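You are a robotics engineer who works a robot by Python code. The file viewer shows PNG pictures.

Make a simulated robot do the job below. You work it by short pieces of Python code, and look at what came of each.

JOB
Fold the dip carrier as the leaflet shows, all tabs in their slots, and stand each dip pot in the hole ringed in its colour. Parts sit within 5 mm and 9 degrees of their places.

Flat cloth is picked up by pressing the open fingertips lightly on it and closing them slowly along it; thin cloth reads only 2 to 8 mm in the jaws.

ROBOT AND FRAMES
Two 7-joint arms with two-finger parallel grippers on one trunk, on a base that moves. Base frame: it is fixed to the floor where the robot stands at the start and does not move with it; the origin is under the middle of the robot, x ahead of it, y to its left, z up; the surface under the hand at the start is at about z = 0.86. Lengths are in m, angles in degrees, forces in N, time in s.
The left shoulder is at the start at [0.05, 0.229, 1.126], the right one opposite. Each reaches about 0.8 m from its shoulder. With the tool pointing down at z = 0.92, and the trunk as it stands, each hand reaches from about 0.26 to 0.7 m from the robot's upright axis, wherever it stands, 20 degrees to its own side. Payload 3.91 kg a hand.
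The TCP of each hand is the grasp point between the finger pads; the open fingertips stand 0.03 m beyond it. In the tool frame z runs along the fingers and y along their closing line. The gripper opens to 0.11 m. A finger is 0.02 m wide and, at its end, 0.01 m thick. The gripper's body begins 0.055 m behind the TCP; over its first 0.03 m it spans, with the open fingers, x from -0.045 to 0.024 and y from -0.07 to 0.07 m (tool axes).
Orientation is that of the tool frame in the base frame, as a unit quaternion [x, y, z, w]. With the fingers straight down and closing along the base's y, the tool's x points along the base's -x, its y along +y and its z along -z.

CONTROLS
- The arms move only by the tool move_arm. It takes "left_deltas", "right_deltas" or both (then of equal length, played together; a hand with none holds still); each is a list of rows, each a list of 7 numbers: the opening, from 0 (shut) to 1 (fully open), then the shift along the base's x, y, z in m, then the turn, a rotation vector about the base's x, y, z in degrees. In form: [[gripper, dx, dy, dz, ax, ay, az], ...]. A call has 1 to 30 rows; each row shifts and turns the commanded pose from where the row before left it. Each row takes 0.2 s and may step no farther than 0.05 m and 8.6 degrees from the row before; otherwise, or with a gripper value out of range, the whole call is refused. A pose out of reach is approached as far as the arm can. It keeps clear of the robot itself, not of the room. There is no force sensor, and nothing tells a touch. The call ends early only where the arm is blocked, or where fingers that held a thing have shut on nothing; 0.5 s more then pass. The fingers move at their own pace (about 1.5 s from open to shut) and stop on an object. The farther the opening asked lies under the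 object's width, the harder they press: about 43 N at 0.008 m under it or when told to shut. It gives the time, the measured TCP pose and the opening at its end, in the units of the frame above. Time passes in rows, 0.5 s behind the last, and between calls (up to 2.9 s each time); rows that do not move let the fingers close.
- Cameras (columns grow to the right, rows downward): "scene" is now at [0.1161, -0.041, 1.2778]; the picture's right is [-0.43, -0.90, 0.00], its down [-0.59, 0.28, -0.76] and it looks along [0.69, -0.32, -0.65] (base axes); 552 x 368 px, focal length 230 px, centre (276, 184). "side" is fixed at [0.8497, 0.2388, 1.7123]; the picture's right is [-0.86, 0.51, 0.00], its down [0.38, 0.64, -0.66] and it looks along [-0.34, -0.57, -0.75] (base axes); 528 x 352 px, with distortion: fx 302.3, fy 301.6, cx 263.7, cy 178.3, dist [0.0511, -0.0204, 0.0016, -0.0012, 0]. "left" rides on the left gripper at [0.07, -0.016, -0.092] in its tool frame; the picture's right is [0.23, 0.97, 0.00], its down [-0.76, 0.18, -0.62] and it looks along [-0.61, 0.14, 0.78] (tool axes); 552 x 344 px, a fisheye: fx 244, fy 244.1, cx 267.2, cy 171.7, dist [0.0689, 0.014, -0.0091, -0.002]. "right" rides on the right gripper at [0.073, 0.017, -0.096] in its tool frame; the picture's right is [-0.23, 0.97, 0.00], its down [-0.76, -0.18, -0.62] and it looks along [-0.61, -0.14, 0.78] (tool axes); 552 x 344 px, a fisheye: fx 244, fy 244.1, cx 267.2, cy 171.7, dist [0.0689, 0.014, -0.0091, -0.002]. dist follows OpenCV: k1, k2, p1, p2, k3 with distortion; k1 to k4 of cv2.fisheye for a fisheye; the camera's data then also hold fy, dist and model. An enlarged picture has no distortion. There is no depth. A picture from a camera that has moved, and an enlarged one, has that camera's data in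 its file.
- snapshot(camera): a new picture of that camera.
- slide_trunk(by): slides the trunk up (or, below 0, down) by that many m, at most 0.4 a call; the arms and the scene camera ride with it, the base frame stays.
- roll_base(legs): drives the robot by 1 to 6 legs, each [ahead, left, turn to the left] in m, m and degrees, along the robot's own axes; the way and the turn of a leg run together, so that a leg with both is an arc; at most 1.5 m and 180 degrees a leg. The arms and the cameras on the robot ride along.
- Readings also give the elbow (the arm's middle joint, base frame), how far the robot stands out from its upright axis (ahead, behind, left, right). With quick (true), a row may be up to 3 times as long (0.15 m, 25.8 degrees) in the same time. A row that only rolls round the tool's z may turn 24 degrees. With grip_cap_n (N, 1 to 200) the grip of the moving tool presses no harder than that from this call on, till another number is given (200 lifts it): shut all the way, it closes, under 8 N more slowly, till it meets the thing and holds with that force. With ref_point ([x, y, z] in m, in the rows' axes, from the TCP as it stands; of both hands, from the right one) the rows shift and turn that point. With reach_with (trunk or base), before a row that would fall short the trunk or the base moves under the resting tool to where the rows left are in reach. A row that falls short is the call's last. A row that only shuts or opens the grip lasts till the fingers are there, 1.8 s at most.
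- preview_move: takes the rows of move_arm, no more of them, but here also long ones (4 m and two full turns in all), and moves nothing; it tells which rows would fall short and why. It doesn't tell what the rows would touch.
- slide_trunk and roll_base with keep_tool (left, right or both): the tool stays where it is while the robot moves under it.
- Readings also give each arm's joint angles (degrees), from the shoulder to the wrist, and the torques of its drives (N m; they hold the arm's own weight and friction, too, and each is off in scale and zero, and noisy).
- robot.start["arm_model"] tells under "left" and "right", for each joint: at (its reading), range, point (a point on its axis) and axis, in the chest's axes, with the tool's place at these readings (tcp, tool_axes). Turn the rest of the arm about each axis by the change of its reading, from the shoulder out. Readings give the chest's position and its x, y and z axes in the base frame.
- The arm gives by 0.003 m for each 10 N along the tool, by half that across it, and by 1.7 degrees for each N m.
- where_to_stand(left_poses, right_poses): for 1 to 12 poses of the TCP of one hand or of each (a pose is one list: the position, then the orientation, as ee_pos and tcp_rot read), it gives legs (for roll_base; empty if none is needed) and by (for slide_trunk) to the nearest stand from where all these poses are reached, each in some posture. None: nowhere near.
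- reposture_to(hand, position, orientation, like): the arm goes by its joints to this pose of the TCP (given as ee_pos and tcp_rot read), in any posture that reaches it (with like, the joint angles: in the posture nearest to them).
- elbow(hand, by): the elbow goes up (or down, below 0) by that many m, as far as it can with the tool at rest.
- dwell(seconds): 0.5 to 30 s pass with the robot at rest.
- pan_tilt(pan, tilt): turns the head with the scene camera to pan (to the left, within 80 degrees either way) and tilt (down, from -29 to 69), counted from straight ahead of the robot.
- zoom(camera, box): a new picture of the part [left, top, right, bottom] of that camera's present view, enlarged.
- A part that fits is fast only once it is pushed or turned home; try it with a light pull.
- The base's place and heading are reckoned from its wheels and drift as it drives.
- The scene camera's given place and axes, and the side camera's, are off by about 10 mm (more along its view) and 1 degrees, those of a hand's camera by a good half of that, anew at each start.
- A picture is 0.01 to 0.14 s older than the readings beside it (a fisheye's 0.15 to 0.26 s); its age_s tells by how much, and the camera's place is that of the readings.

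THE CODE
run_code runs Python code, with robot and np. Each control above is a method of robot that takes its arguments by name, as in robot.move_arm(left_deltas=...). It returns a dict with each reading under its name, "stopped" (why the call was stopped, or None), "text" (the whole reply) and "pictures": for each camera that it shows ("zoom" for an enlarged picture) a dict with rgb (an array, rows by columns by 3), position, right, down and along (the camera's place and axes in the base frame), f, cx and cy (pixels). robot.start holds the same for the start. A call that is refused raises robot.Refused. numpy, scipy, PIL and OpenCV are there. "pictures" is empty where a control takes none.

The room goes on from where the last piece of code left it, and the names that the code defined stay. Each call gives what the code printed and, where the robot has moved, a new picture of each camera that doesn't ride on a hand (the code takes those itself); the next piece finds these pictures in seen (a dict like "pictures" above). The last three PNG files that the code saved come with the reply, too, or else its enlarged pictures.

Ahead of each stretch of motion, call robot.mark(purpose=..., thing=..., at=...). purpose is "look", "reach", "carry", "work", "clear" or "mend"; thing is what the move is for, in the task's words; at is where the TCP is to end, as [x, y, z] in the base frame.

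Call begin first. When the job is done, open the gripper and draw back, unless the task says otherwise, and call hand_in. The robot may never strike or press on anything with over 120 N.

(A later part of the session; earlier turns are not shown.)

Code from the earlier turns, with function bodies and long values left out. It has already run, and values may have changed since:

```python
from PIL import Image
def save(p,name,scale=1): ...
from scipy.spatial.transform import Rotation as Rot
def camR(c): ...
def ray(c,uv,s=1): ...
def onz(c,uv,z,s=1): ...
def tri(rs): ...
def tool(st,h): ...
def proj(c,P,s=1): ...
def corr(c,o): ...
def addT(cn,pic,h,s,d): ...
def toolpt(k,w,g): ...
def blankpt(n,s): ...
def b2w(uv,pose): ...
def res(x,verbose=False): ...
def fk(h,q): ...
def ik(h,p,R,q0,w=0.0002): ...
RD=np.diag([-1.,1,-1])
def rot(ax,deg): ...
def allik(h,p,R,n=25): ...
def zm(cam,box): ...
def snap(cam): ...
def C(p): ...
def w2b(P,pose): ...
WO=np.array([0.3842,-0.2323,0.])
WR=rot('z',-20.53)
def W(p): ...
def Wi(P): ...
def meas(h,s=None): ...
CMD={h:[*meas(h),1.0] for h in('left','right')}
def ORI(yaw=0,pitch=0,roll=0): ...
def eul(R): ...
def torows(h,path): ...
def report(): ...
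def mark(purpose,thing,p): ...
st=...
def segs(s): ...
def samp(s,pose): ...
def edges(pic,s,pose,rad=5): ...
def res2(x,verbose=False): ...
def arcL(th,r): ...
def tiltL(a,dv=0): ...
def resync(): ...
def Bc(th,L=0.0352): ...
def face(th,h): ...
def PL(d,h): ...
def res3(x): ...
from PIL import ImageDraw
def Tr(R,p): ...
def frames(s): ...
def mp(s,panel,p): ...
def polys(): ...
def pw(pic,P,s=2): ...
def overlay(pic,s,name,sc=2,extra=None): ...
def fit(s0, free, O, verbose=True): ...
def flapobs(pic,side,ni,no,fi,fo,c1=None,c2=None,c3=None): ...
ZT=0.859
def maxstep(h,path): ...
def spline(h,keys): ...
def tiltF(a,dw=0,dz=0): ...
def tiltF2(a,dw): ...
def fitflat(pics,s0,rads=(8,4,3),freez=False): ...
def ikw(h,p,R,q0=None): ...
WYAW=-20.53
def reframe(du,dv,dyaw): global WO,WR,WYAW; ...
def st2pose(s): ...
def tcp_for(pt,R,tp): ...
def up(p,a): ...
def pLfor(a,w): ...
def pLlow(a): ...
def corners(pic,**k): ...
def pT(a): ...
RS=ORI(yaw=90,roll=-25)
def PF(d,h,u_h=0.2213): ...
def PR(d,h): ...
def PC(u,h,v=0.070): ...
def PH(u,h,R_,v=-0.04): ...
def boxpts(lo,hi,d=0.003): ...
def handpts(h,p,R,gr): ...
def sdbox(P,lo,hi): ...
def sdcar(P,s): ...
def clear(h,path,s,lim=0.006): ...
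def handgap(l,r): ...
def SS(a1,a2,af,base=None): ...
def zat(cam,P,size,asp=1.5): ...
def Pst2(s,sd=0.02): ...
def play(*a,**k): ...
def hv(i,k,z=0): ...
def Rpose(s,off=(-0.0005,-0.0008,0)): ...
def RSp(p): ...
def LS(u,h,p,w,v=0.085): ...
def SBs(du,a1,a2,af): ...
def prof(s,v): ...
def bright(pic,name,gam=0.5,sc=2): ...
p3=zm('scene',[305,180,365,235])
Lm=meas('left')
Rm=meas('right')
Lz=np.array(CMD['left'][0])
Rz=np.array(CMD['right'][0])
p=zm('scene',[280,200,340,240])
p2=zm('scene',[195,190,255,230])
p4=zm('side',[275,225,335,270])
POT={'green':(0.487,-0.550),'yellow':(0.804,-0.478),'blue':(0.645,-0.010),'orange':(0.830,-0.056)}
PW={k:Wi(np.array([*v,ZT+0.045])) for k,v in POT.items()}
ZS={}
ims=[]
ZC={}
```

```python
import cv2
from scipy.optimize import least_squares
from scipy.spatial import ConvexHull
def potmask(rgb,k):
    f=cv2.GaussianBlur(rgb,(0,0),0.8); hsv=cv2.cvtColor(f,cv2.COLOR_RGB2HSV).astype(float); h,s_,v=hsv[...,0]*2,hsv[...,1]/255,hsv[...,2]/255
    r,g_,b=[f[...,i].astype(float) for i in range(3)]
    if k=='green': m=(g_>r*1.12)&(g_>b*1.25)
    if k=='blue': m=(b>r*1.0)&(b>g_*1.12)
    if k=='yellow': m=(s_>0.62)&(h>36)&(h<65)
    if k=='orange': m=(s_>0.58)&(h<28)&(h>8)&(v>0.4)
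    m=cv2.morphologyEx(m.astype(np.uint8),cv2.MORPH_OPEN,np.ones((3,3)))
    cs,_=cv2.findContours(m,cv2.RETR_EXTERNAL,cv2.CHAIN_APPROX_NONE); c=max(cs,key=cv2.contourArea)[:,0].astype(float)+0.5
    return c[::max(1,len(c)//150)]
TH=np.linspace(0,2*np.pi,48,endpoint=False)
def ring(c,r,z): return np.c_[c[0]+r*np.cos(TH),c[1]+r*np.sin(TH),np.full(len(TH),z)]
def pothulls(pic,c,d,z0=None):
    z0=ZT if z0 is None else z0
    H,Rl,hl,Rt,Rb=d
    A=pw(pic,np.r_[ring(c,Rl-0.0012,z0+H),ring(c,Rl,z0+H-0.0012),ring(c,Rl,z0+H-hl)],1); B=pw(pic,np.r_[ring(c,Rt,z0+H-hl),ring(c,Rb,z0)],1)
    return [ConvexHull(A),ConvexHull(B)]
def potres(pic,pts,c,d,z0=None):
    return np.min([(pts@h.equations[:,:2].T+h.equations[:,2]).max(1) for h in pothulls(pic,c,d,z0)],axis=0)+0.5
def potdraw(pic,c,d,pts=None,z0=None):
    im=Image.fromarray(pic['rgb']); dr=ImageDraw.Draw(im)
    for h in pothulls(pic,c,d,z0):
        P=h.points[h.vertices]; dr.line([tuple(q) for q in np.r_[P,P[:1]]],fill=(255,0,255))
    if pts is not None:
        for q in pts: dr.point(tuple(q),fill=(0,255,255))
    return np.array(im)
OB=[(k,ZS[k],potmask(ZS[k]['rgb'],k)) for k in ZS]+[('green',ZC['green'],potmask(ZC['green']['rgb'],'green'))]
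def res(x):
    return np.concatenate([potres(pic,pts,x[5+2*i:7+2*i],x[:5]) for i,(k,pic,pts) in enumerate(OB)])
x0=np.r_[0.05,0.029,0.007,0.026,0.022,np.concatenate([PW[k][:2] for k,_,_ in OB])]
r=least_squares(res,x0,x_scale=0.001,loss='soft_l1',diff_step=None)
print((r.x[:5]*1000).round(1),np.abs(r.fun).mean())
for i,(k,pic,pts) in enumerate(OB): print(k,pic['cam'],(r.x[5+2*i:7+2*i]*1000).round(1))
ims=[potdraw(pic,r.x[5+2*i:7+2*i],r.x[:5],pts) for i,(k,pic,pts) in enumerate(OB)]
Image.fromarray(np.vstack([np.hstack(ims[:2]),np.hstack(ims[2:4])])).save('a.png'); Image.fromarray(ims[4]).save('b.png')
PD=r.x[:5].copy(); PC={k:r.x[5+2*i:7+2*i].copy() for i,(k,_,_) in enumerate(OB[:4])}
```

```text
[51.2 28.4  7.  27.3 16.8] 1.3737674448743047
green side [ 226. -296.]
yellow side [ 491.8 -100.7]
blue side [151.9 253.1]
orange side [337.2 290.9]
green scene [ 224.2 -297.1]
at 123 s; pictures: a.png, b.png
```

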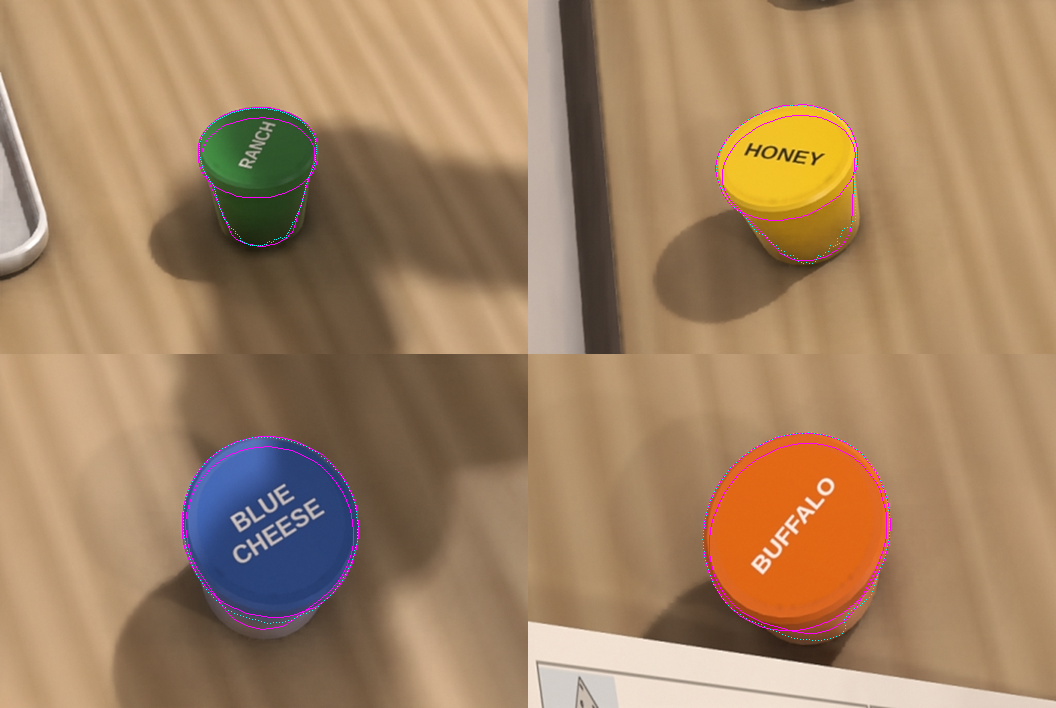

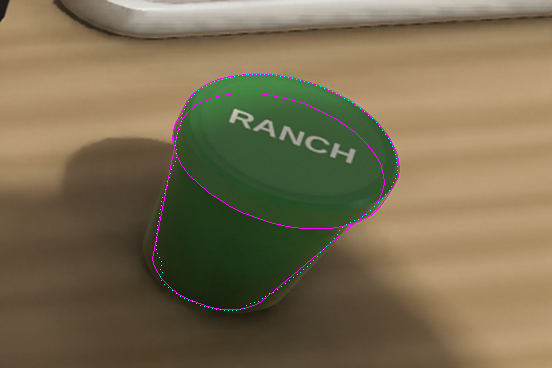

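```python
MAN=[np.array([(211,190),(218,228),(260,248),(303,222),(309,180)],float),
np.array([(745,215),(768,250),(800,265),(835,256),(858,228),(857,185)],float)-[528,0],
np.array([(205,597),(235,631),(265,639),(300,628),(319,607)],float)-[0,354],
np.array([(770,632),(805,643),(845,632),(875,595)],float)-[528,354],
np.array([(353,308),(320,395),(288,490),(295,530),(330,575),(400,612),(470,626),(520,620),(560,598),(620,535),(697,452)])/2]
def hd(h,pts): return (pts@h.equations[:,:2].T+h.equations[:,2]).max(1)
LID=[]
for i,(k,pic,pts) in enumerate(OB):
    h=pothulls(pic,r.x[5+2*i:7+2*i],r.x[:5]); LID.append(pts[(hd(h[0],pts)<1.2)&(hd(h[1],pts)>2)])
LID[4]=np.r_[LID[4],np.repeat(np.array([(400,370),(480,420),(560,448),(630,458),(700,447)])/2,5,0)]
def res2(x):
    o=[]
    for i,(k,pic,pts) in enumerate(OB):
        h=pothulls(pic,x[5+2*i:7+2*i],x[:5]); o+=[hd(h[0],LID[i])+0.3,3*hd(h[1],MAN[i])]
    return np.concatenate(o)
r2=least_squares(res2,r.x,x_scale=0.001)
print((r2.x[:5]*1000).round(1),np.abs(r2.fun).mean())
for i,(k,pic,pts) in enumerate(OB): print(k,pic['cam'],(r2.x[5+2*i:7+2*i]*1000).round(1))
ims=[potdraw(pic,r2.x[5+2*i:7+2*i],r2.x[:5]) for i,(k,pic,pts) in enumerate(OB)]
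Image.fromarray(np.vstack([np.hstack(ims[:2]),np.hstack(ims[2:4])])).save('a.png'); Image.fromarray(ims[4]).save('b.png')
PD=r2.x[:5].copy(); PC={k:r2.x[5+2*i:7+2*i].copy() for i,(k,_,_) in enumerate(OB[:4])}
ps=zm('side',[120,100,400,352]); save(ps,'c.png',2)
```

```text
[48.8 28.5  7.3 25.7 20.9] 0.49390556593546475
green side [ 226.2 -297.9]
yellow side [ 492.4 -102.6]
blue side [151.7 252.3]
orange side [337.5 289.9]
green scene [ 227.2 -298.8]
at 123 s; pictures: a.png, b.png, c.png
```

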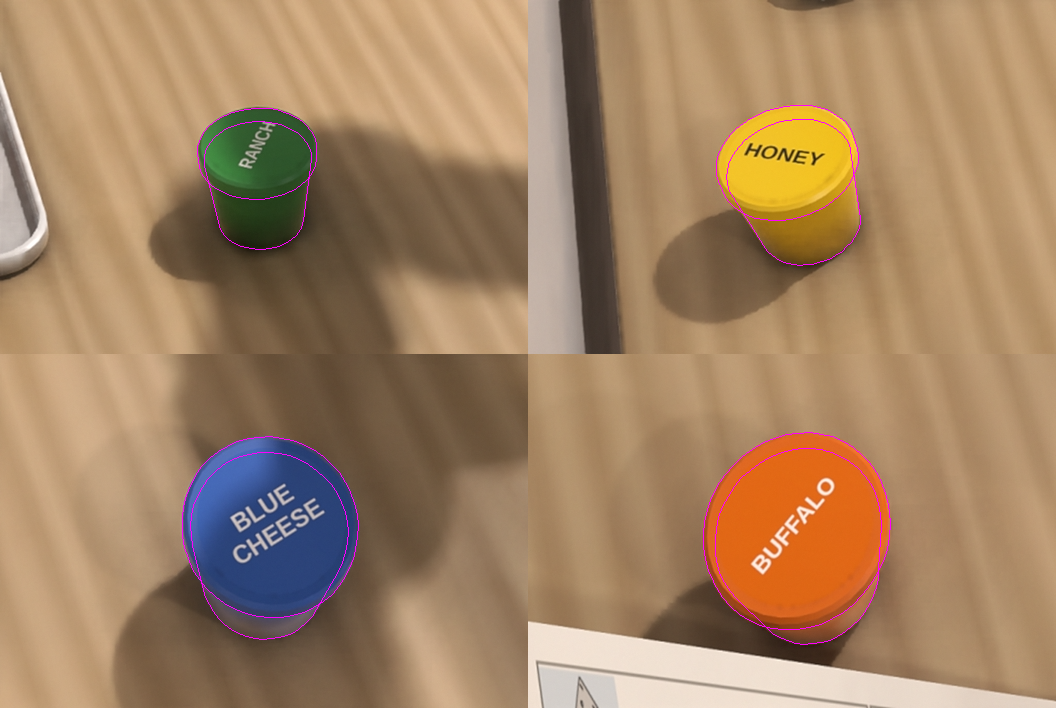

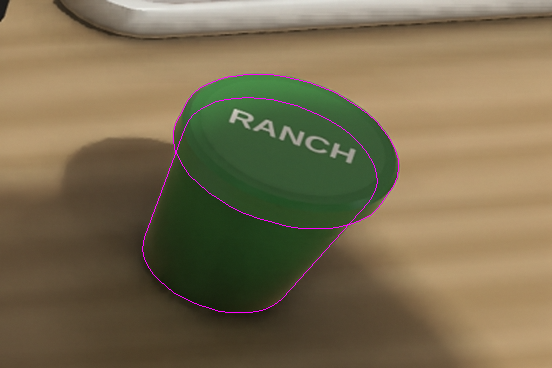

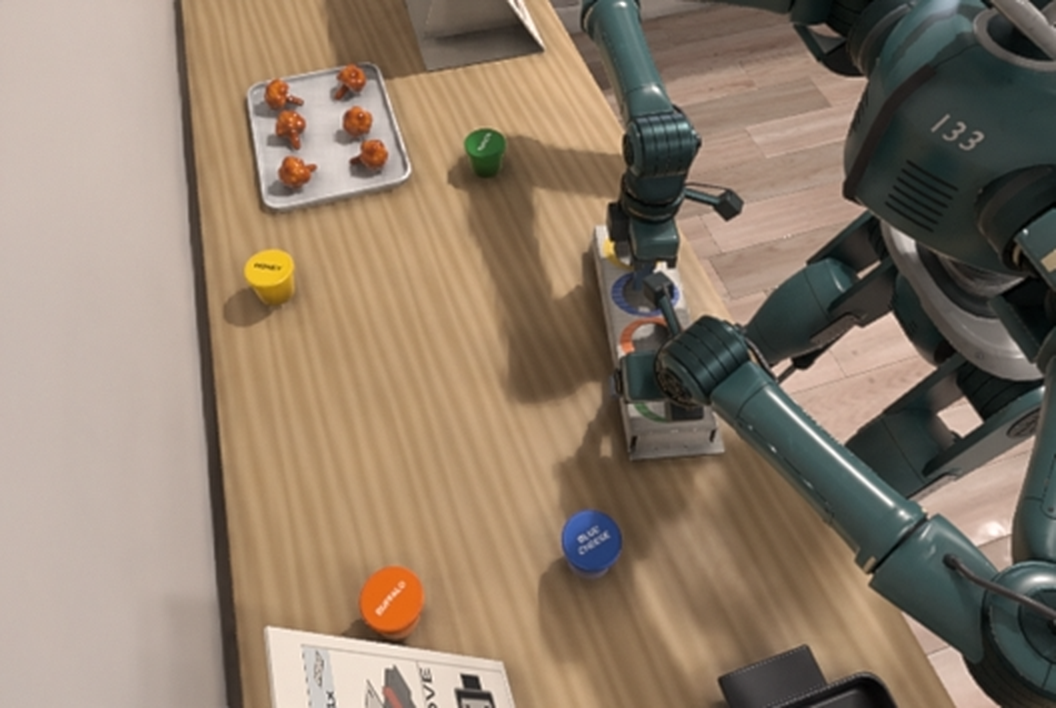

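```python
sp=dict(robot.start['pictures']['side']); 
print({k:v for k,v in sp.items() if k!='rgb'})
im=Image.fromarray(sp['rgb']).crop((200,130,380,290)).resize((900,800),Image.LANCZOS)
cur=snap('side'); im2=Image.fromarray(cur['rgb']).crop((200,130,380,290)).resize((900,800),Image.LANCZOS)
Image.fromarray(np.hstack([np.array(im),np.array(im2)])).save('a.png')
def RT(phi,tau): return rot('z',phi)@rot('y',-tau)@rot('z',180)@RD
print(np.abs(RT(-90,25)-RS).max())
for h in('left','right'): print([j['range'] for j in robot.start['arm_model'][h]['joints']] if 'joints' in robot.start['arm_model'][h] else robot.start['arm_model'][h])
for tau in(20,30,35,40,45,50,55):
    print('yellow',tau,ikw('right',tcp_for([*PC['yellow'],ZT+0.045],RT(15,tau),[0,0,0.022]),RT(15,tau)))
for tau in(0,10,15,20,25,30,35):
    print('orange',tau,ikw('left',tcp_for([*PC['orange'],ZT+0.045],RT(10,tau),[0,0,0.022]),RT(10,tau)))
print(st['trunk travel left (down, up)'],st['stands out'])
```

```text
{'position': array([0.8497, 0.2388, 1.7123]), 'right': array([-0.8607,  0.5092,  0.    ]), 'down': array([ 0.3812,  0.6444, -0.6629]), 'along': array([-0.3375, -0.5705, -0.7487]), 'f': 302.3, 'cx': 263.7, 'cy': 178.3, 'fy': 301.6, 'dist': array([ 0.0511, -0.0204,  0.0016, -0.0012,  0.    ]), 'model': 'radial', 'age_s': 0.05}
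3.122946663943882e-16
{'at': [105.88, 14.87, -77.59, 89.75, -74.09, 106.04, -101.19], 'range': [[-66.0, 170.0], [-23.0, 147.0], [-147.0, 147.0], [2.0, 144.0], [-164.0, 164.0], [-115.0, 115.0], [-172.0, 172.0]], 'point': [[0.05, 0.1646, 0.0], [0.05, 0.229, 0.0], [0.1365, 0.2529, 0.0246], [0.3418, 0.2897, 0.0875], [0.3783, 0.2044, 0.1193], [0.4163, 0.0121, 0.1757], [0.4163, 0.0121, 0.1207]], 'axis': [[0.0, -1.0, 0.0], [-0.2737, 0.0, 0.9618], [-0.9296, -0.2566, -0.2645], [0.3203, -0.2077, -0.9242], [-0.1863, 0.9428, -0.2765], [0.981, 0.1939, -0.0001], [0.0001, 0.0003, 1.0]], 'slides': [False, False, False, False, False, False, False], 'tcp': [0.4163, 0.012, -0.0143], 'tool_axes': [[-1.0, 0.0002, 0.0001], [0.0002, 1.0, -0.0003], [-0.0001, -0.0003, -1.0]]}
{'at': [-3.63, 112.33, 32.12, 114.05, -57.3, 104.23, -144.59], 'range': [[-66.0, 170.0], [-23.0, 147.0], [-147.0, 147.0], [2.0, 144.0], [-164.0, 164.0], [-115.0, 115.0], [-172.0, 172.0]], 'point': [[0.05, -0.1646, 0.0], [0.05, -0.229, 0.0], [0.0522, -0.315, 0.0353], [0.075, -0.5117, 0.1263], [0.1584, -0.4731, 0.1603], [0.3197, -0.3586, 0.2102], [0.3197, -0.3586, 0.1552]], 'axis': [[0.0, -1.0, 0.0], [-0.998, 0.0, 0.0632], [0.024, -0.925, 0.3791], [-0.4811, 0.3217, 0.8155], [0.7905, 0.5614, 0.2448], [-0.5789, 0.8154, -0.0007], [-0.0004, -0.0011, -1.0]], 'slides': [False, False, False, False, False, False, False], 'tcp': [0.3196, -0.3588, 0.0202], 'tool_axes': [[-1.0, 0.0006, 0.0004], [0.0006, 1.0, -0.0011], [-0.0004, -0.0011, -1.0]]}
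yellow 20 (array([ 85.,  -3., -90.,   8., -94.,  48.,   4.]), np.float64(0.0214), np.float64(17.3))
yellow 30 (array([ 85.,  -3., -92.,   8., -92.,  45.,   5.]), np.float64(0.0125), np.float64(9.7))
yellow 35 (array([ 84.,  -3., -92.,   8., -92.,  43.,   5.]), np.float64(0.008), np.float64(6.0))
yellow 40 (array([ 84.,  -3., -93.,   8., -92.,  41.,   5.]), np.float64(0.0034), np.float64(2.4))
yellow 45 (array([  84.,    3.,  -92.,   20., -100.,   39.,   15.]), np.float64(0.0), np.float64(0.0))
yellow 50 (array([  80.,    9.,  -84.,   32., -119.,   37.,   26.]), np.float64(0.0), np.float64(0.0))
yellow 55 (array([  74.,   12.,  -71.,   39., -137.,   36.,   31.]), np.float64(0.0), np.float64(0.0))
orange 0 (array([ 89.,   7., -93.,   8., -88.,  80.,   3.]), np.float64(0.008), np.float64(8.5))
orange 10 (array([ 89.,  11., -93.,  15., -89.,  78.,   6.]), np.float64(0.0001), np.float64(0.1))
orange 15 (array([ 89.,  21., -93.,  36., -92.,  73.,  18.]), np.float64(0.0), np.float64(0.0))
orange 20 (array([ 89.,  27., -92.,  47., -97.,  69.,  24.]), np.float64(0.0), np.float64(0.0))
orange 25 (array([  87.,   31.,  -91.,   55., -103.,   65.,   30.]), np.float64(0.0), np.float64(0.0))
orange 30 (array([  85.,   35.,  -88.,   62., -110.,   62.,   35.]), np.float64(0.0), np.float64(0.0))
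orange 35 (array([  82.,   37.,  -84.,   68., -118.,   59.,   39.]), np.float64(0.0), np.float64(0.0))
[-0.346, 0.157] [0.451, 0.295, 0.515, 0.404]
at 123 s; pictures: a.png
```

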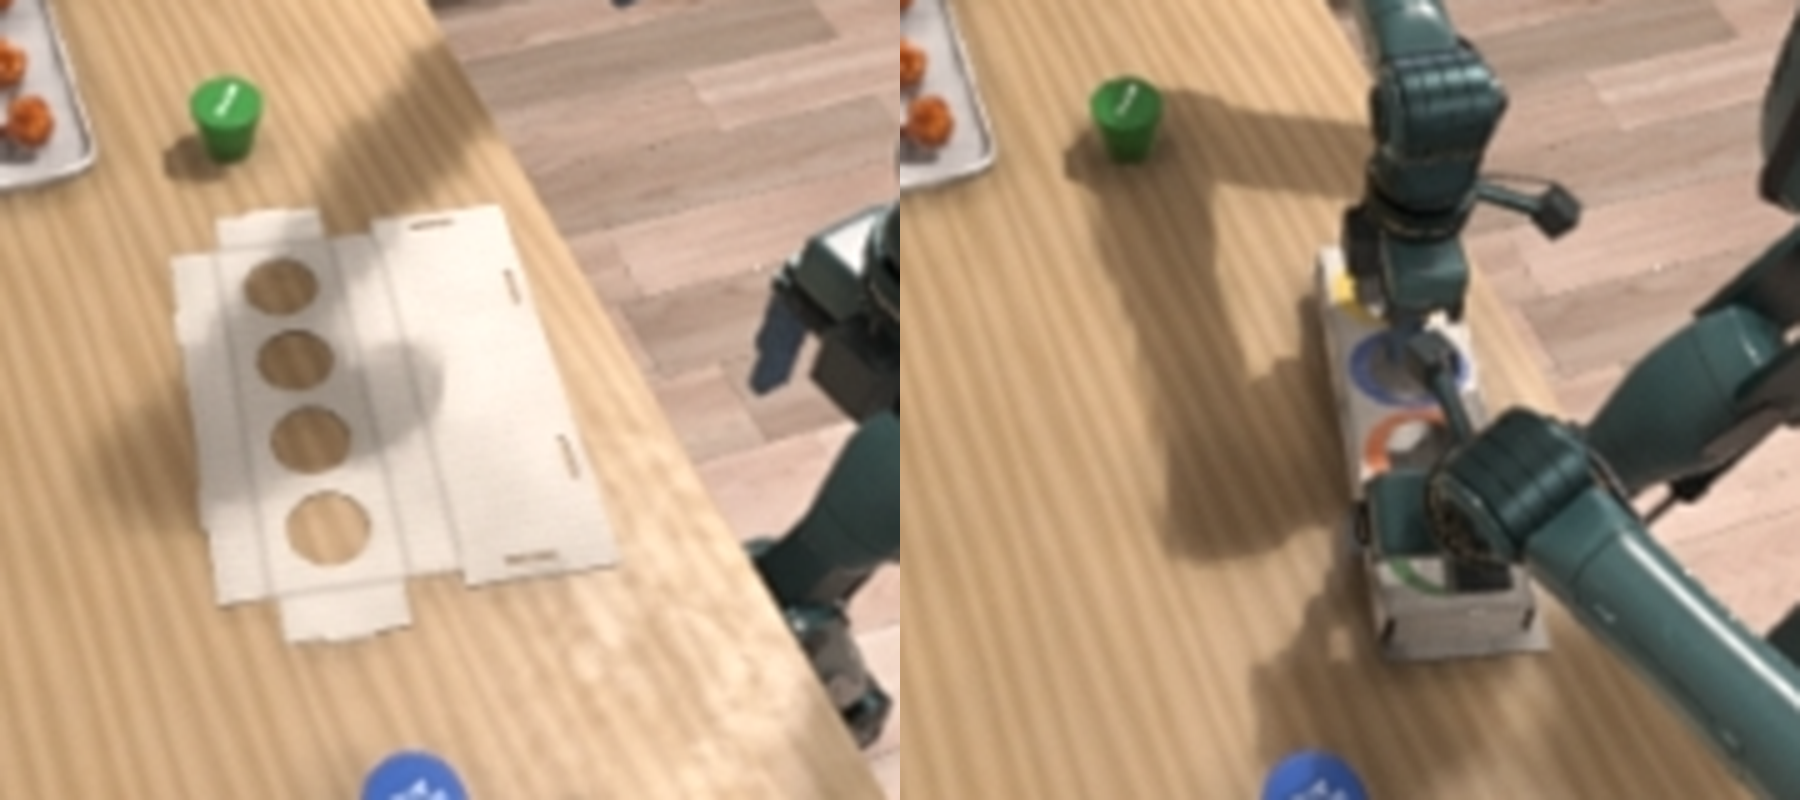

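```python
cc=C(cur)
def sidept(x,y,z): return Wi(onz(cc,(200+x/5,130+y/5),z,1))
print('start near-left',sidept(619,565,ZT+.003),'near-right',sidept(497,203,ZT+.003),'far-left',sidept(467,586,ZT+.003))
print('now near-left',sidept(1549-900,647,ZT+.0075))
def q4(R): return Rot.from_matrix(WR@R).as_quat().tolist()
for tau in(35,40,45,50):
    R_=RT(15,tau); p_=tcp_for([*PC['yellow'],ZT+0.045],R_,[0,0,0.022])
    print(tau,robot.where_to_stand(right_poses=[W(p_).tolist()+q4(R_)])['text'][:300])
# leaflet stand corner near the orange pot
for uv in [(265,628),(503,662)]:
    print([Wi(onz(C(ps),uv,z,2)).round(3) for z in (ZT,ZT+.1,ZT+.2,ZT+.3)])
pz=zm('scene',[0,0,240,170]); save(pz,'b.png',2)
pz2=zm('side',[140,270,280,352]); save(pz2,'c.png',2)
```

```text
start near-left [-0.0008  0.0988  0.862 ] near-right [ 0.0242 -0.2164  0.862 ] far-left [0.0968 0.1053 0.862 ]
now near-left [-0.0054  0.1574  0.8665]
35 legs: [[0.0, -0.15, 0.0], [0.0, 0.0, 60.0]]
by: 0.0
40 legs: [[0.0, -0.15, 0.0], [0.0, 0.0, 60.0]]
by: 0.0
45 legs: [[0.075, 0.225, 0.0], [0.0, 0.0, 15.0]]
by: 0.0
50 legs: [[0.075, 0.225, 0.0], [0.0, 0.0, 15.0]]
by: -0.1
[array([0.46 , 0.291, 0.859]), array([0.433, 0.322, 0.959]), array([0.406, 0.354, 1.059]), array([0.38 , 0.385, 1.159])]
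[array([0.241, 0.339, 0.859]), array([0.24 , 0.365, 0.959]), array([0.239, 0.39 , 1.059]), array([0.239, 0.416, 1.159])]
at 123 s; pictures: scene, side, b.png, c.png
```

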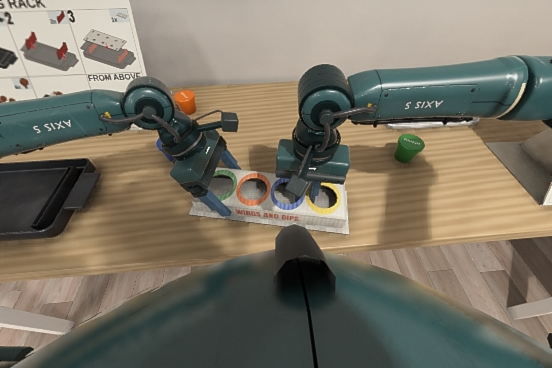

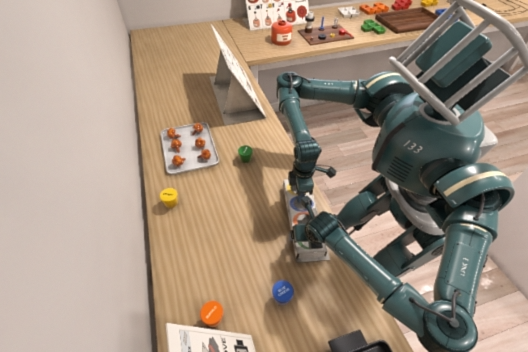

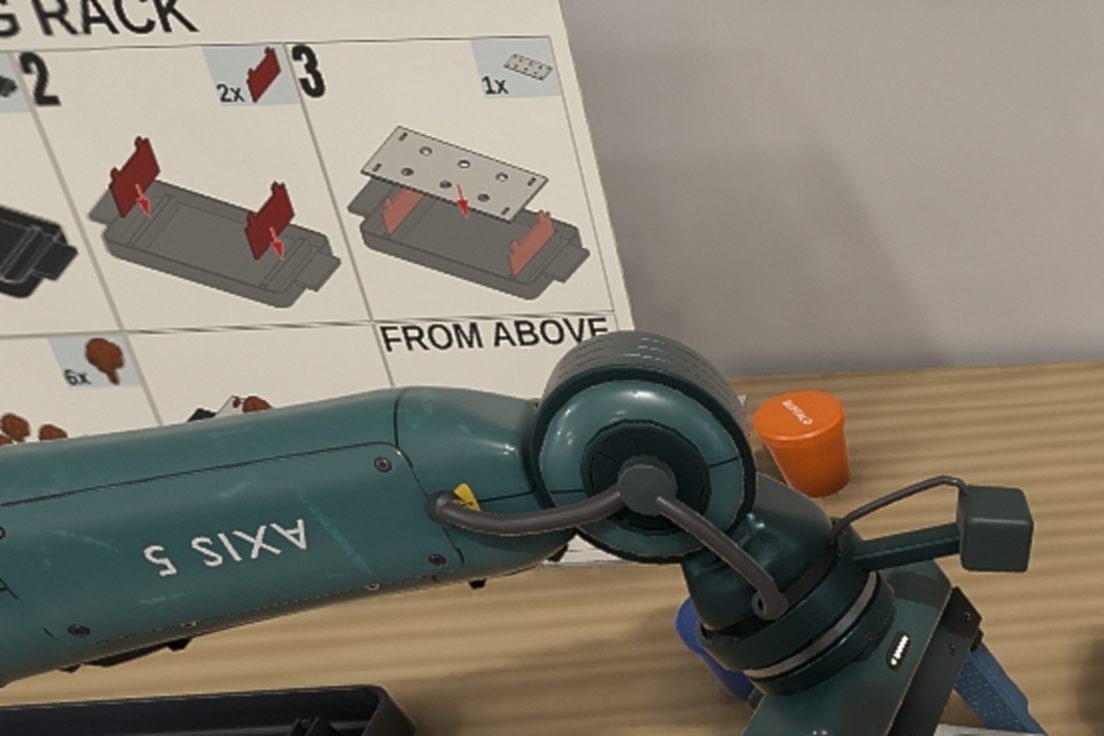

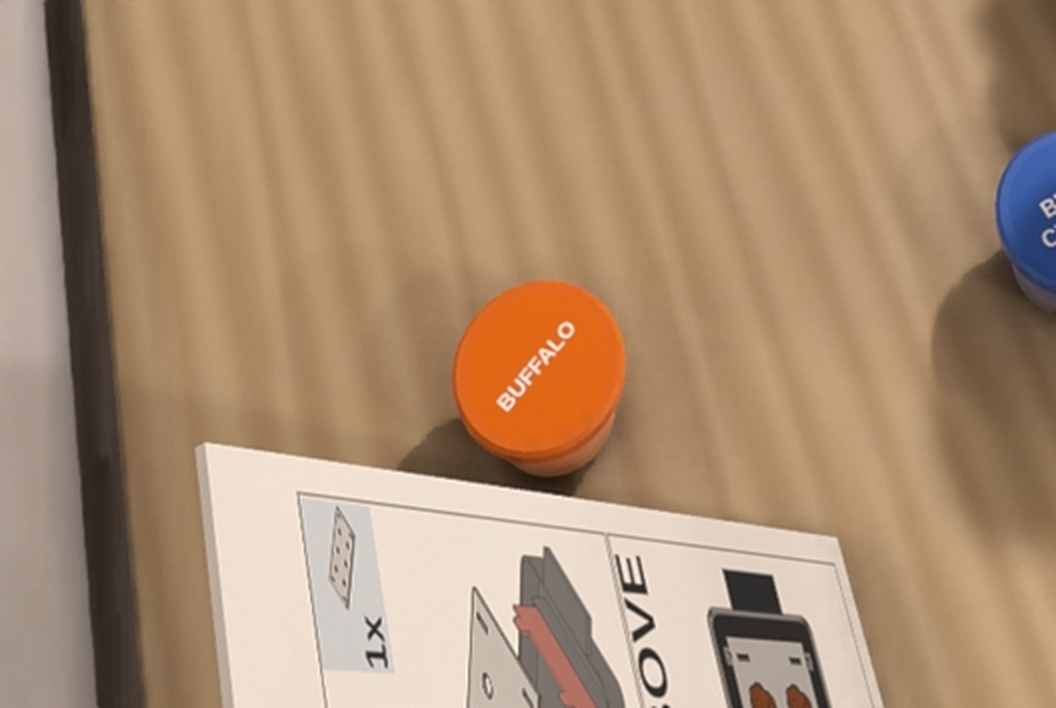

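```python
c1=C(pz); n=np.cross(ray(c1,(560,0),2),ray(c1,(632,328),2)); c2=C(pz2)
def onplane(uv): d=ray(c2,uv,2); return Wi(c2['position']+d*((c1['position']-c2['position'])@n)/(d@n))
E1,E0=onplane((205,443)),onplane((838,538)); print('edge',E0,E1)
def grasp(c,phi,tau,z0=None,low=0.0358):
    # pot axis in the middle of the pad's chord at mid-lid height; the lowest pad corner 'low' above the pot's bottom
    z0=ZT if z0 is None else z0
    R_=RT(phi,tau); ta=np.radians(tau); d=0.045-low
    back=d*np.tan(ta); fw=min(d/max(np.tan(ta),1e-6),0.02/np.cos(ta)-back)
    off=(fw-back)/2; e=np.array([np.cos(np.radians(phi)),np.sin(np.radians(phi)),0])
    return tcp_for(np.array([c[0],c[1],z0+low])-off*e,R_,[-0.01,0,0.03]),R_
for tau in(40,45,50,55):
    p_,R_=grasp(PC['yellow'],15,tau)
    path=spline('right',[(4,np.array(CMD['right'][0])+[0,-.03,.07],None,None),(12,[.2,-.2,1.0],RT(90,20),None),(12,p_+[-.04,-.01,.04],R_,None),(4,p_,None,None)])
    print(tau,len(path),p_); play(R=path,preview=True)
```

```text
edge [0.2414 0.3406 0.8668] [0.3889 0.3723 1.1198]
40 36 [ 0.4796 -0.106   0.9242]
right hand would fall short: row 18 (row 18: the arm is stretched; short by 0.01 m and 0.0 degrees; no clear posture reaches the last pose from here; it does with the base 0.1 m ahead and 0.0 to the left; with reach_with the robot looks for a place from which the rows are in reach)
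45 36 [ 0.4787 -0.1063  0.9231]
every row is in reach
50 36 [ 0.478  -0.1065  0.9217]
every row is in reach
55 36 [ 0.4774 -0.1066  0.9202]
every row is in reach
at 123 s; pictures: scene, side
```

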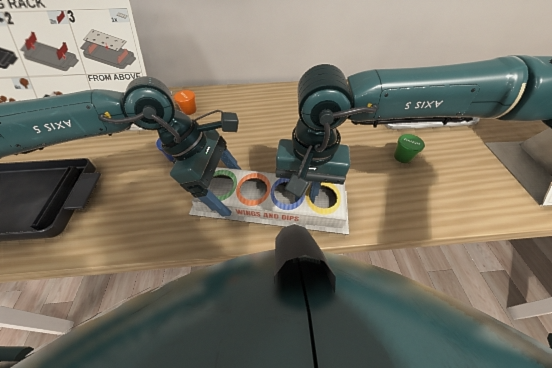

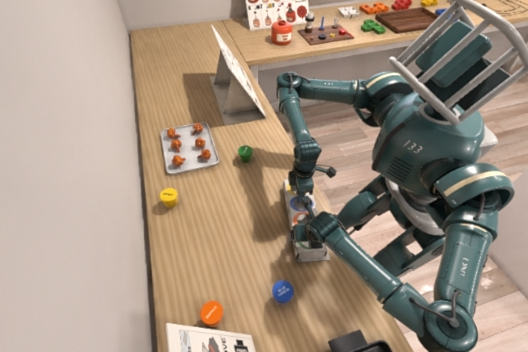

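```python
piv=np.array([-0.004,0.001,0]); Rz4=rot('z',3.5); sh=np.array([0.016,-0.059,0])
def mv(h,f,dz):
    Rr=rot('z',3.5*f); return piv+Rr@(np.array(CMD[h][0])-piv)+sh*f+[0,0,dz],Rr@CMD[h][1]
paths={h:spline(h,[(3,*mv(h,0.55,0.003),None),(3,*mv(h,1,-0.001),None),(2,*mv(h,1,-0.005),None)]) for h in('left','right')}
mark('carry','dip carrier',paths['right'][-1][0])
play(L=paths['left'],R=paths['right'])
mark('clear','dip carrier',paths['right'][-1][0])
play(L=spline('left',[(1,None,None,1.0)]),R=spline('right',[(1,None,None,0.036/0.11)]))
pa=zm('scene',[210,130,400,256]); save(pa,'a.png',2)
pb=zm('side',[265,205,335,255]); save(pb,'b.png',2)
```

```text
left pos [ 61.3  34.3 900.5] err [0.  1.5 0.6] ypr [ 92.8  -1.5 -25.1] w 0.0902 q [79.9, 40.5, -88.7, 114.8, -89.9, 65.0, -22.3] tau [11.64, -1.61, 7.09, -0.58, 0.28, -0.93, 0.39]
right pos [  70.  -124.6  911.6] err [-2.  -0.3  1.4] ypr [ 3.7 -0.2  0.3] w 0.0154 q [90.8, 36.7, -95.9, 117.4, -92.0, 84.7, -95.3] tau [9.52, -1.47, 6.01, 0.06, 0.48, -0.52, 0.07]
t 125.2 chest [0.0823, -0.1018, 1.1262] stopped None
left pos [ 61.3  34.1 900.6] err [0.  1.3 0.7] ypr [ 93.2  -1.7 -25.2] w 0.1102 q [79.9, 40.6, -88.7, 115.0, -90.2, 64.9, -21.6] tau [11.91, 0.23, 6.63, -0.07, 0.18, -0.25, 0.19]
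right pos [  71.  -123.5  909.3] err [-1.1  0.8 -0.9] ypr [ 3.7 -0.2  0.3] w 0.0363 q [90.7, 36.6, -96.0, 117.4, -92.1, 84.6, -95.2] tau [10.04, 0.36, 6.02, -0.12, 0.06, 0.08, -0.05]
t 126.0 chest [0.0823, -0.1019, 1.1261] stopped None
at 126 s; pictures: scene, side, a.png, b.png
```

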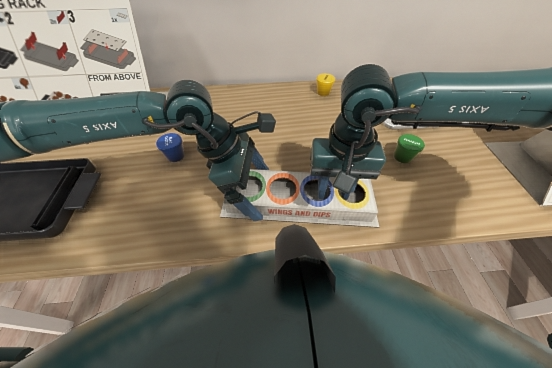

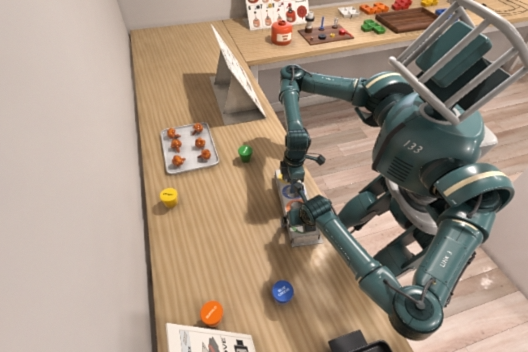

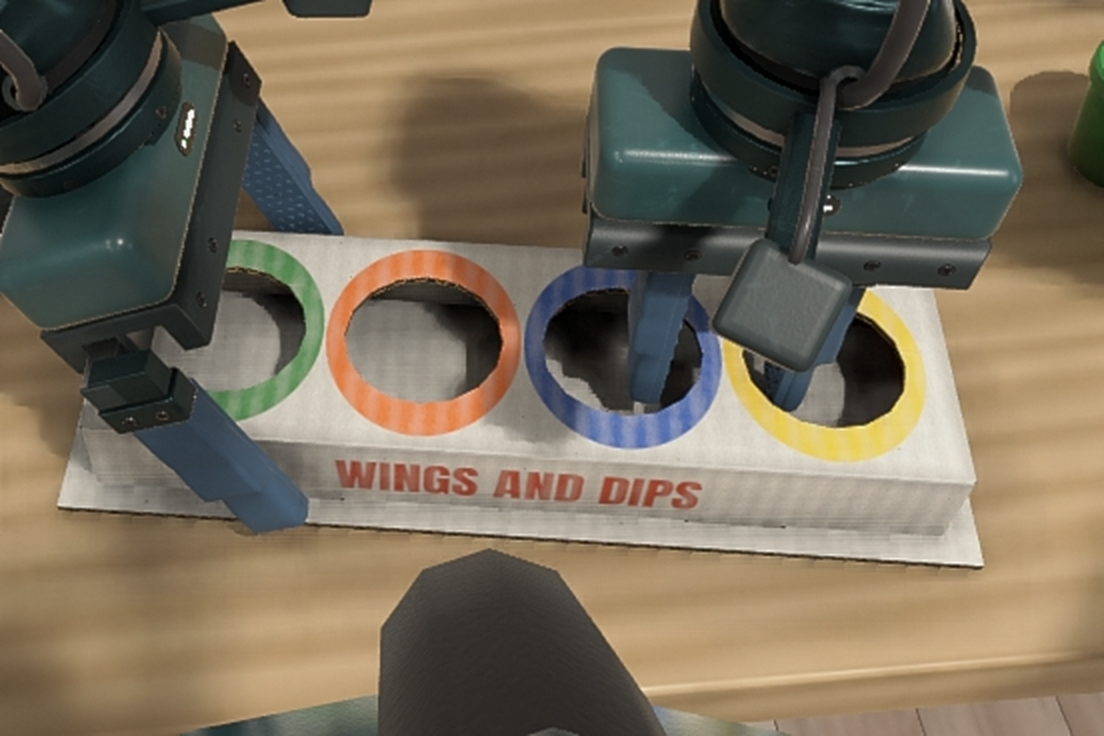

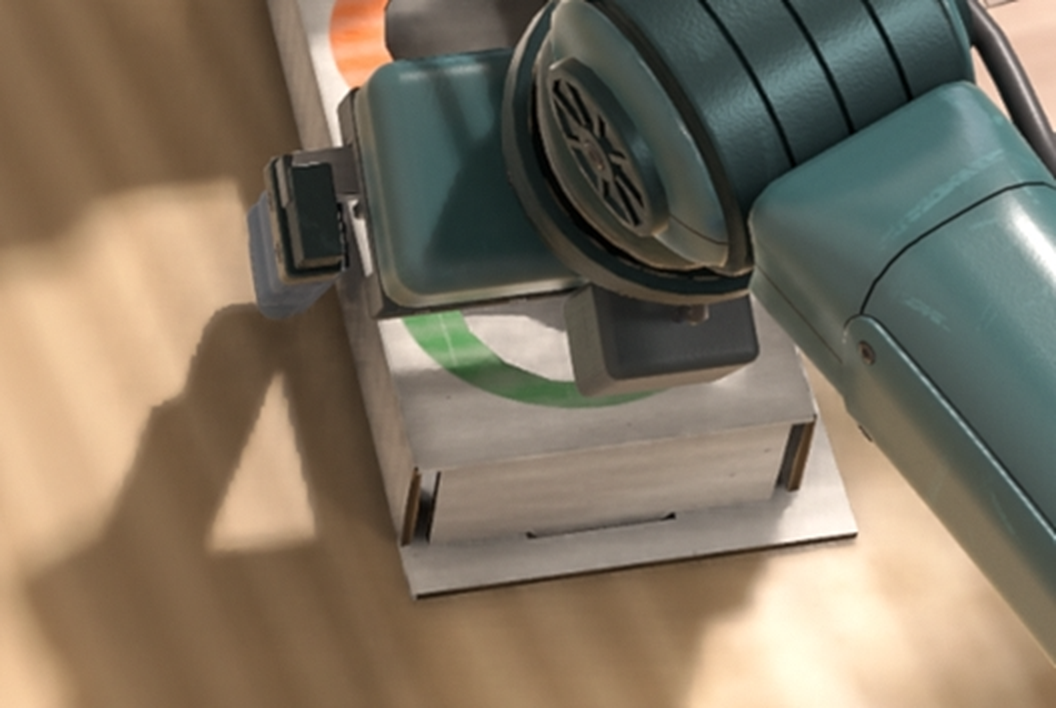

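```python
def fitpot(pic,k,c0,z0=None,freez=False):
    pts=potmask(pic['rgb'],k); x=np.r_[c0,0.]; z0=ZT if z0 is None else z0
    x[:2]=least_squares(lambda c:potres(pic,pts,c,PD,z0),c0,x_scale=.001,loss='soft_l1').x
    for it in range(3):
        h=pothulls(pic,x[:2],PD,z0+x[2]); sel=pts[(np.abs(hd(h[0],pts))<(6,3,2)[it])&(hd(h[1],pts)>2)]
        rr=least_squares(lambda y:np.r_[hd(pothulls(pic,y[:2],PD,z0+y[2])[0],sel)+.3,y[2]*(0 if freez else 1e6)],x,x_scale=.001,loss='soft_l1'); x=rr.x
    print(k,pic['cam'],(x*1000).round(1),len(sel),'of',len(pts),np.abs(rr.fun).mean().round(2))
    return x,potdraw(pic,x[:2],PD,sel,z0+x[2])
xb,i1=fitpot(zm('scene',[145,125,195,170]),'blue',PC['blue'])
xy,i2=fitpot(zm('scene',[300,62,350,107]),'yellow',PC['yellow'])
Image.fromarray(np.hstack([i1,i2])).save('a.png'); print(PC)
SC=SBs(0.0115,90,90,90); SC[1]=-0.057; SC[3]=3.7
overlay(pa,SC,'b.png')
cb=(PC['blue']+xb[:2])/2; cg=np.array([.2267,-.2984])
gl=grasp(cb,-70,25); gr_=grasp(cg,100,15)
Lc=np.array(CMD['left'][0]); Rc=np.array(CMD['right'][0])
PL=spline('left',[(3,Lc+[0,.012,.055],None,None),(6,gl[0]+[-.012,-.02,.06],gl[1],.082/.11),(3,gl[0]+[0,0,.028],None,None),(3,gl[0],None,None)])
PR=spline('right',[(2,Rc+[0,0,.04],None,None),(8,gr_[0]+[-.012,.012,.06],RT(108,14),.082/.11),(2,gr_[0]+[0,0,.028],gr_[1],None),(3,gr_[0],None,None)])
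print(len(PL),len(PR)); clear('left',PL,SC); clear('right',PR,SC)
for i,(a,b) in enumerate(zip(PL,PR)): print(i,np.round(a[0],3),round(a[2],2),np.round(b[0],3),round(b[2],2),round(handgap(a,b),3))
play(L=PL,R=PR,preview=True)
```

```text
blue scene [153.8 253.1  -0. ] 76 of 167 0.43
yellow scene [ 493.1 -102.6   -0. ] 72 of 174 0.58
{'green': array([ 0.2262, -0.2979]), 'yellow': array([ 0.4924, -0.1026]), 'blue': array([0.1517, 0.2523]), 'orange': array([0.3375, 0.2899])}
15 20
right 1 [('f+', 'top', 5.5)]
0 [0.061 0.034 0.912] 1.0 [ 0.072 -0.124  0.929] 0.33 0.03
1 [0.061 0.039 0.937] 1.0 [ 0.072 -0.124  0.95 ] 0.33 0.034
2 [0.061 0.045 0.955] 1.0 [ 0.074 -0.127  0.956] 0.75 0.043
3 [0.066 0.063 0.963] 0.75 [ 0.079 -0.133  0.961] 0.75 0.067
4 [0.078 0.097 0.971] 0.75 [ 0.088 -0.143  0.966] 0.75 0.112
5 [0.095 0.141 0.977] 0.75 [ 0.098 -0.156  0.97 ] 0.75 0.168
6 [0.112 0.185 0.982] 0.75 [ 0.111 -0.171  0.973] 0.75 0.228
7 [0.128 0.222 0.985] 0.75 [ 0.125 -0.187  0.977] 0.75 0.284
8 [0.137 0.242 0.986] 0.75 [ 0.14  -0.205  0.979] 0.75 0.32
9 [0.143 0.252 0.98 ] 0.75 [ 0.155 -0.223  0.982] 0.75 0.335
10 [0.147 0.26  0.967] 0.75 [ 0.169 -0.24   0.983] 0.75 0.353
11 [0.149 0.262 0.954] 0.75 [ 0.183 -0.256  0.985] 0.75 0.369
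12 [0.149 0.262 0.943] 0.75 [ 0.196 -0.271  0.986] 0.75 0.385
13 [0.149 0.262 0.931] 0.75 [ 0.207 -0.283  0.986] 0.75 0.401
14 [0.149 0.262 0.926] 0.75 [ 0.216 -0.292  0.986] 0.75 0.415
every row is in reach
at 126 s; pictures: scene, side, a.png, b.png
```

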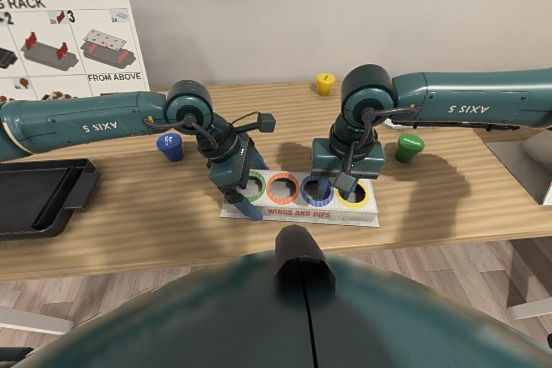

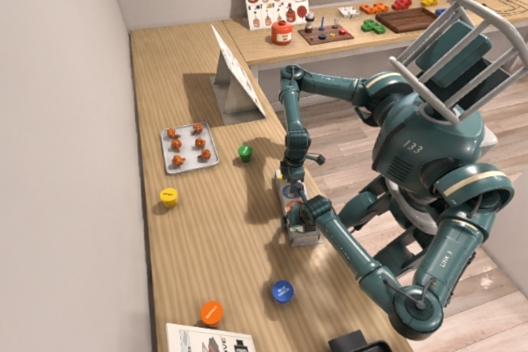

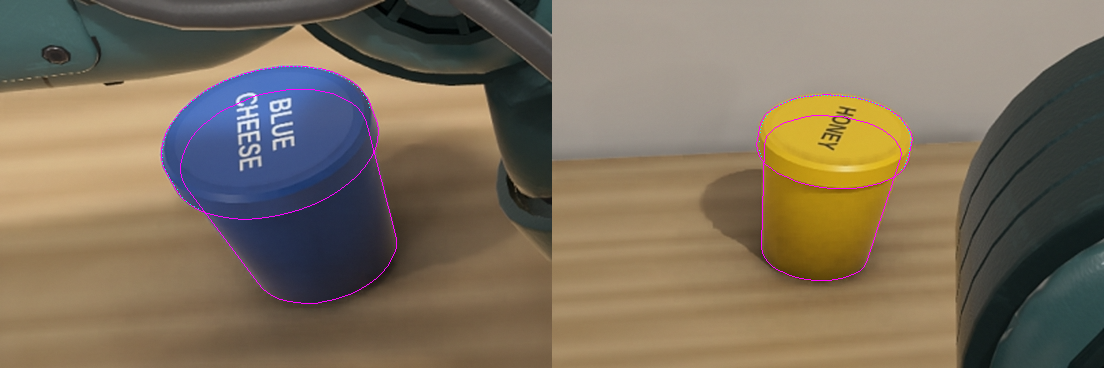

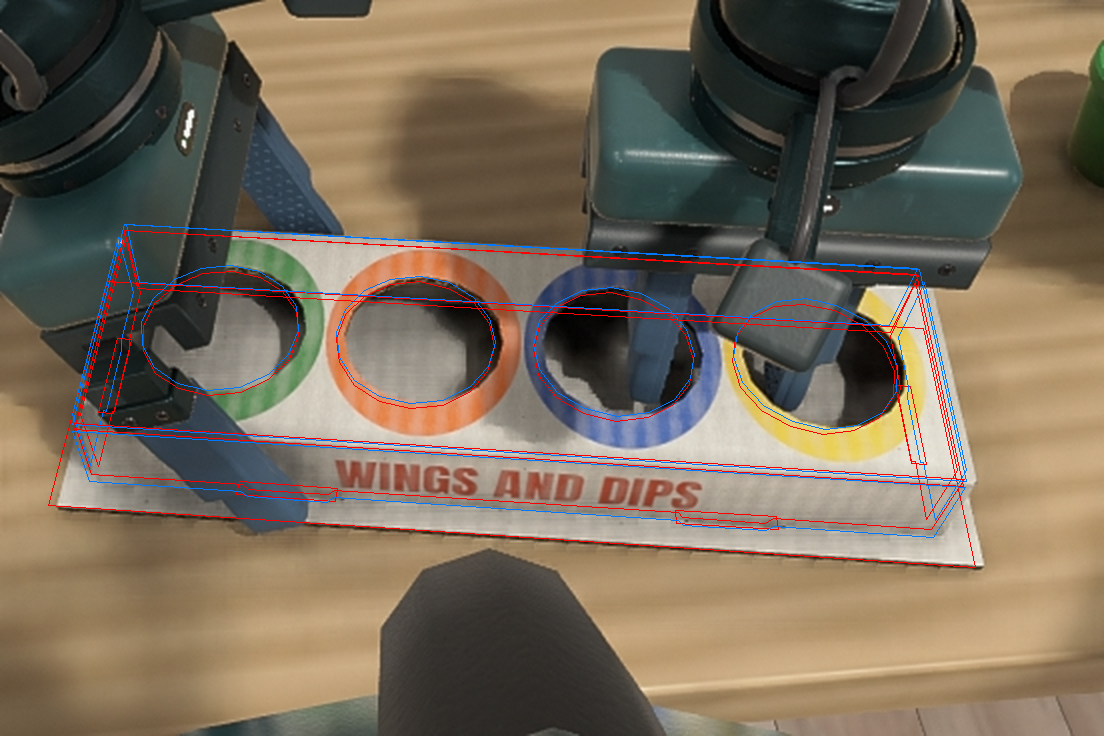

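```python
PL=spline('left',[(3,Lc+[0,.012,.055],None,None),(9,gl[0]+[-.012,-.02,.06],gl[1],.082/.11),(3,gl[0]+[0,0,.028],None,None),(3,gl[0],None,None)])
PR=spline('right',[(2,Rc+[0,0,.04],None,None),(9,gr_[0]+[-.014,.014,.06],RT(118,12),.082/.11),(3,gr_[0]+[0,0,.028],RT(103,15),None),(3,gr_[0],gr_[1],None)])
print(len(PL),len(PR))
mark('reach','blue dip pot (left hand) and green dip pot (right hand)',gl[0])
play(L=PL,R=PR)
pl=snap('left'); pr=snap('right')
Image.fromarray(np.hstack([pl['rgb'],pr['rgb']])).save('a.png')
zl=zat('left',[*cb,ZT+.04],240); zr=zat('right',[*cg,ZT+.04],240)
x1,i1=fitpot(zl,'blue',cb); x2,i2=fitpot(zr,'green',cg); print(cb,cg)
Image.fromarray(np.hstack([i1,i2])).save('b.png')
pa=zm('scene',[210,130,400,256]); save(pa,'c.png',2)
```

```text
18 19
left pos [148.9 263.  925.9] err [-0.3  0.5 -0.3] ypr [108.1  -8.4 -23.9] w 0.0818 q [81.3, 59.6, -83.5, 91.0, -75.5, 71.9, -49.5] tau [12.6, 0.5, 7.05, -0.54, 0.4, -0.09, 0.17]
right pos [ 227.2 -303.4  925.3] err [-0.6  0.9 -1.1] ypr [-80.3   2.4  15. ] w 0.0818 q [89.3, 56.7, -92.4, 84.7, -76.4, 80.5, -66.0] tau [10.8, -0.37, 6.55, -0.82, 0.25, -0.11, -0.1]
t 130.2 chest [0.0816, -0.1009, 1.1279] stopped None
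blue left [151.7 252.3   0. ] 178 of 178 1.06
green right [ 223.8 -299.1   -0. ] 167 of 184 0.83
[0.1527 0.2527] [ 0.2267 -0.2984]
at 130 s; pictures: scene, side, a.png, b.png, c.png
```

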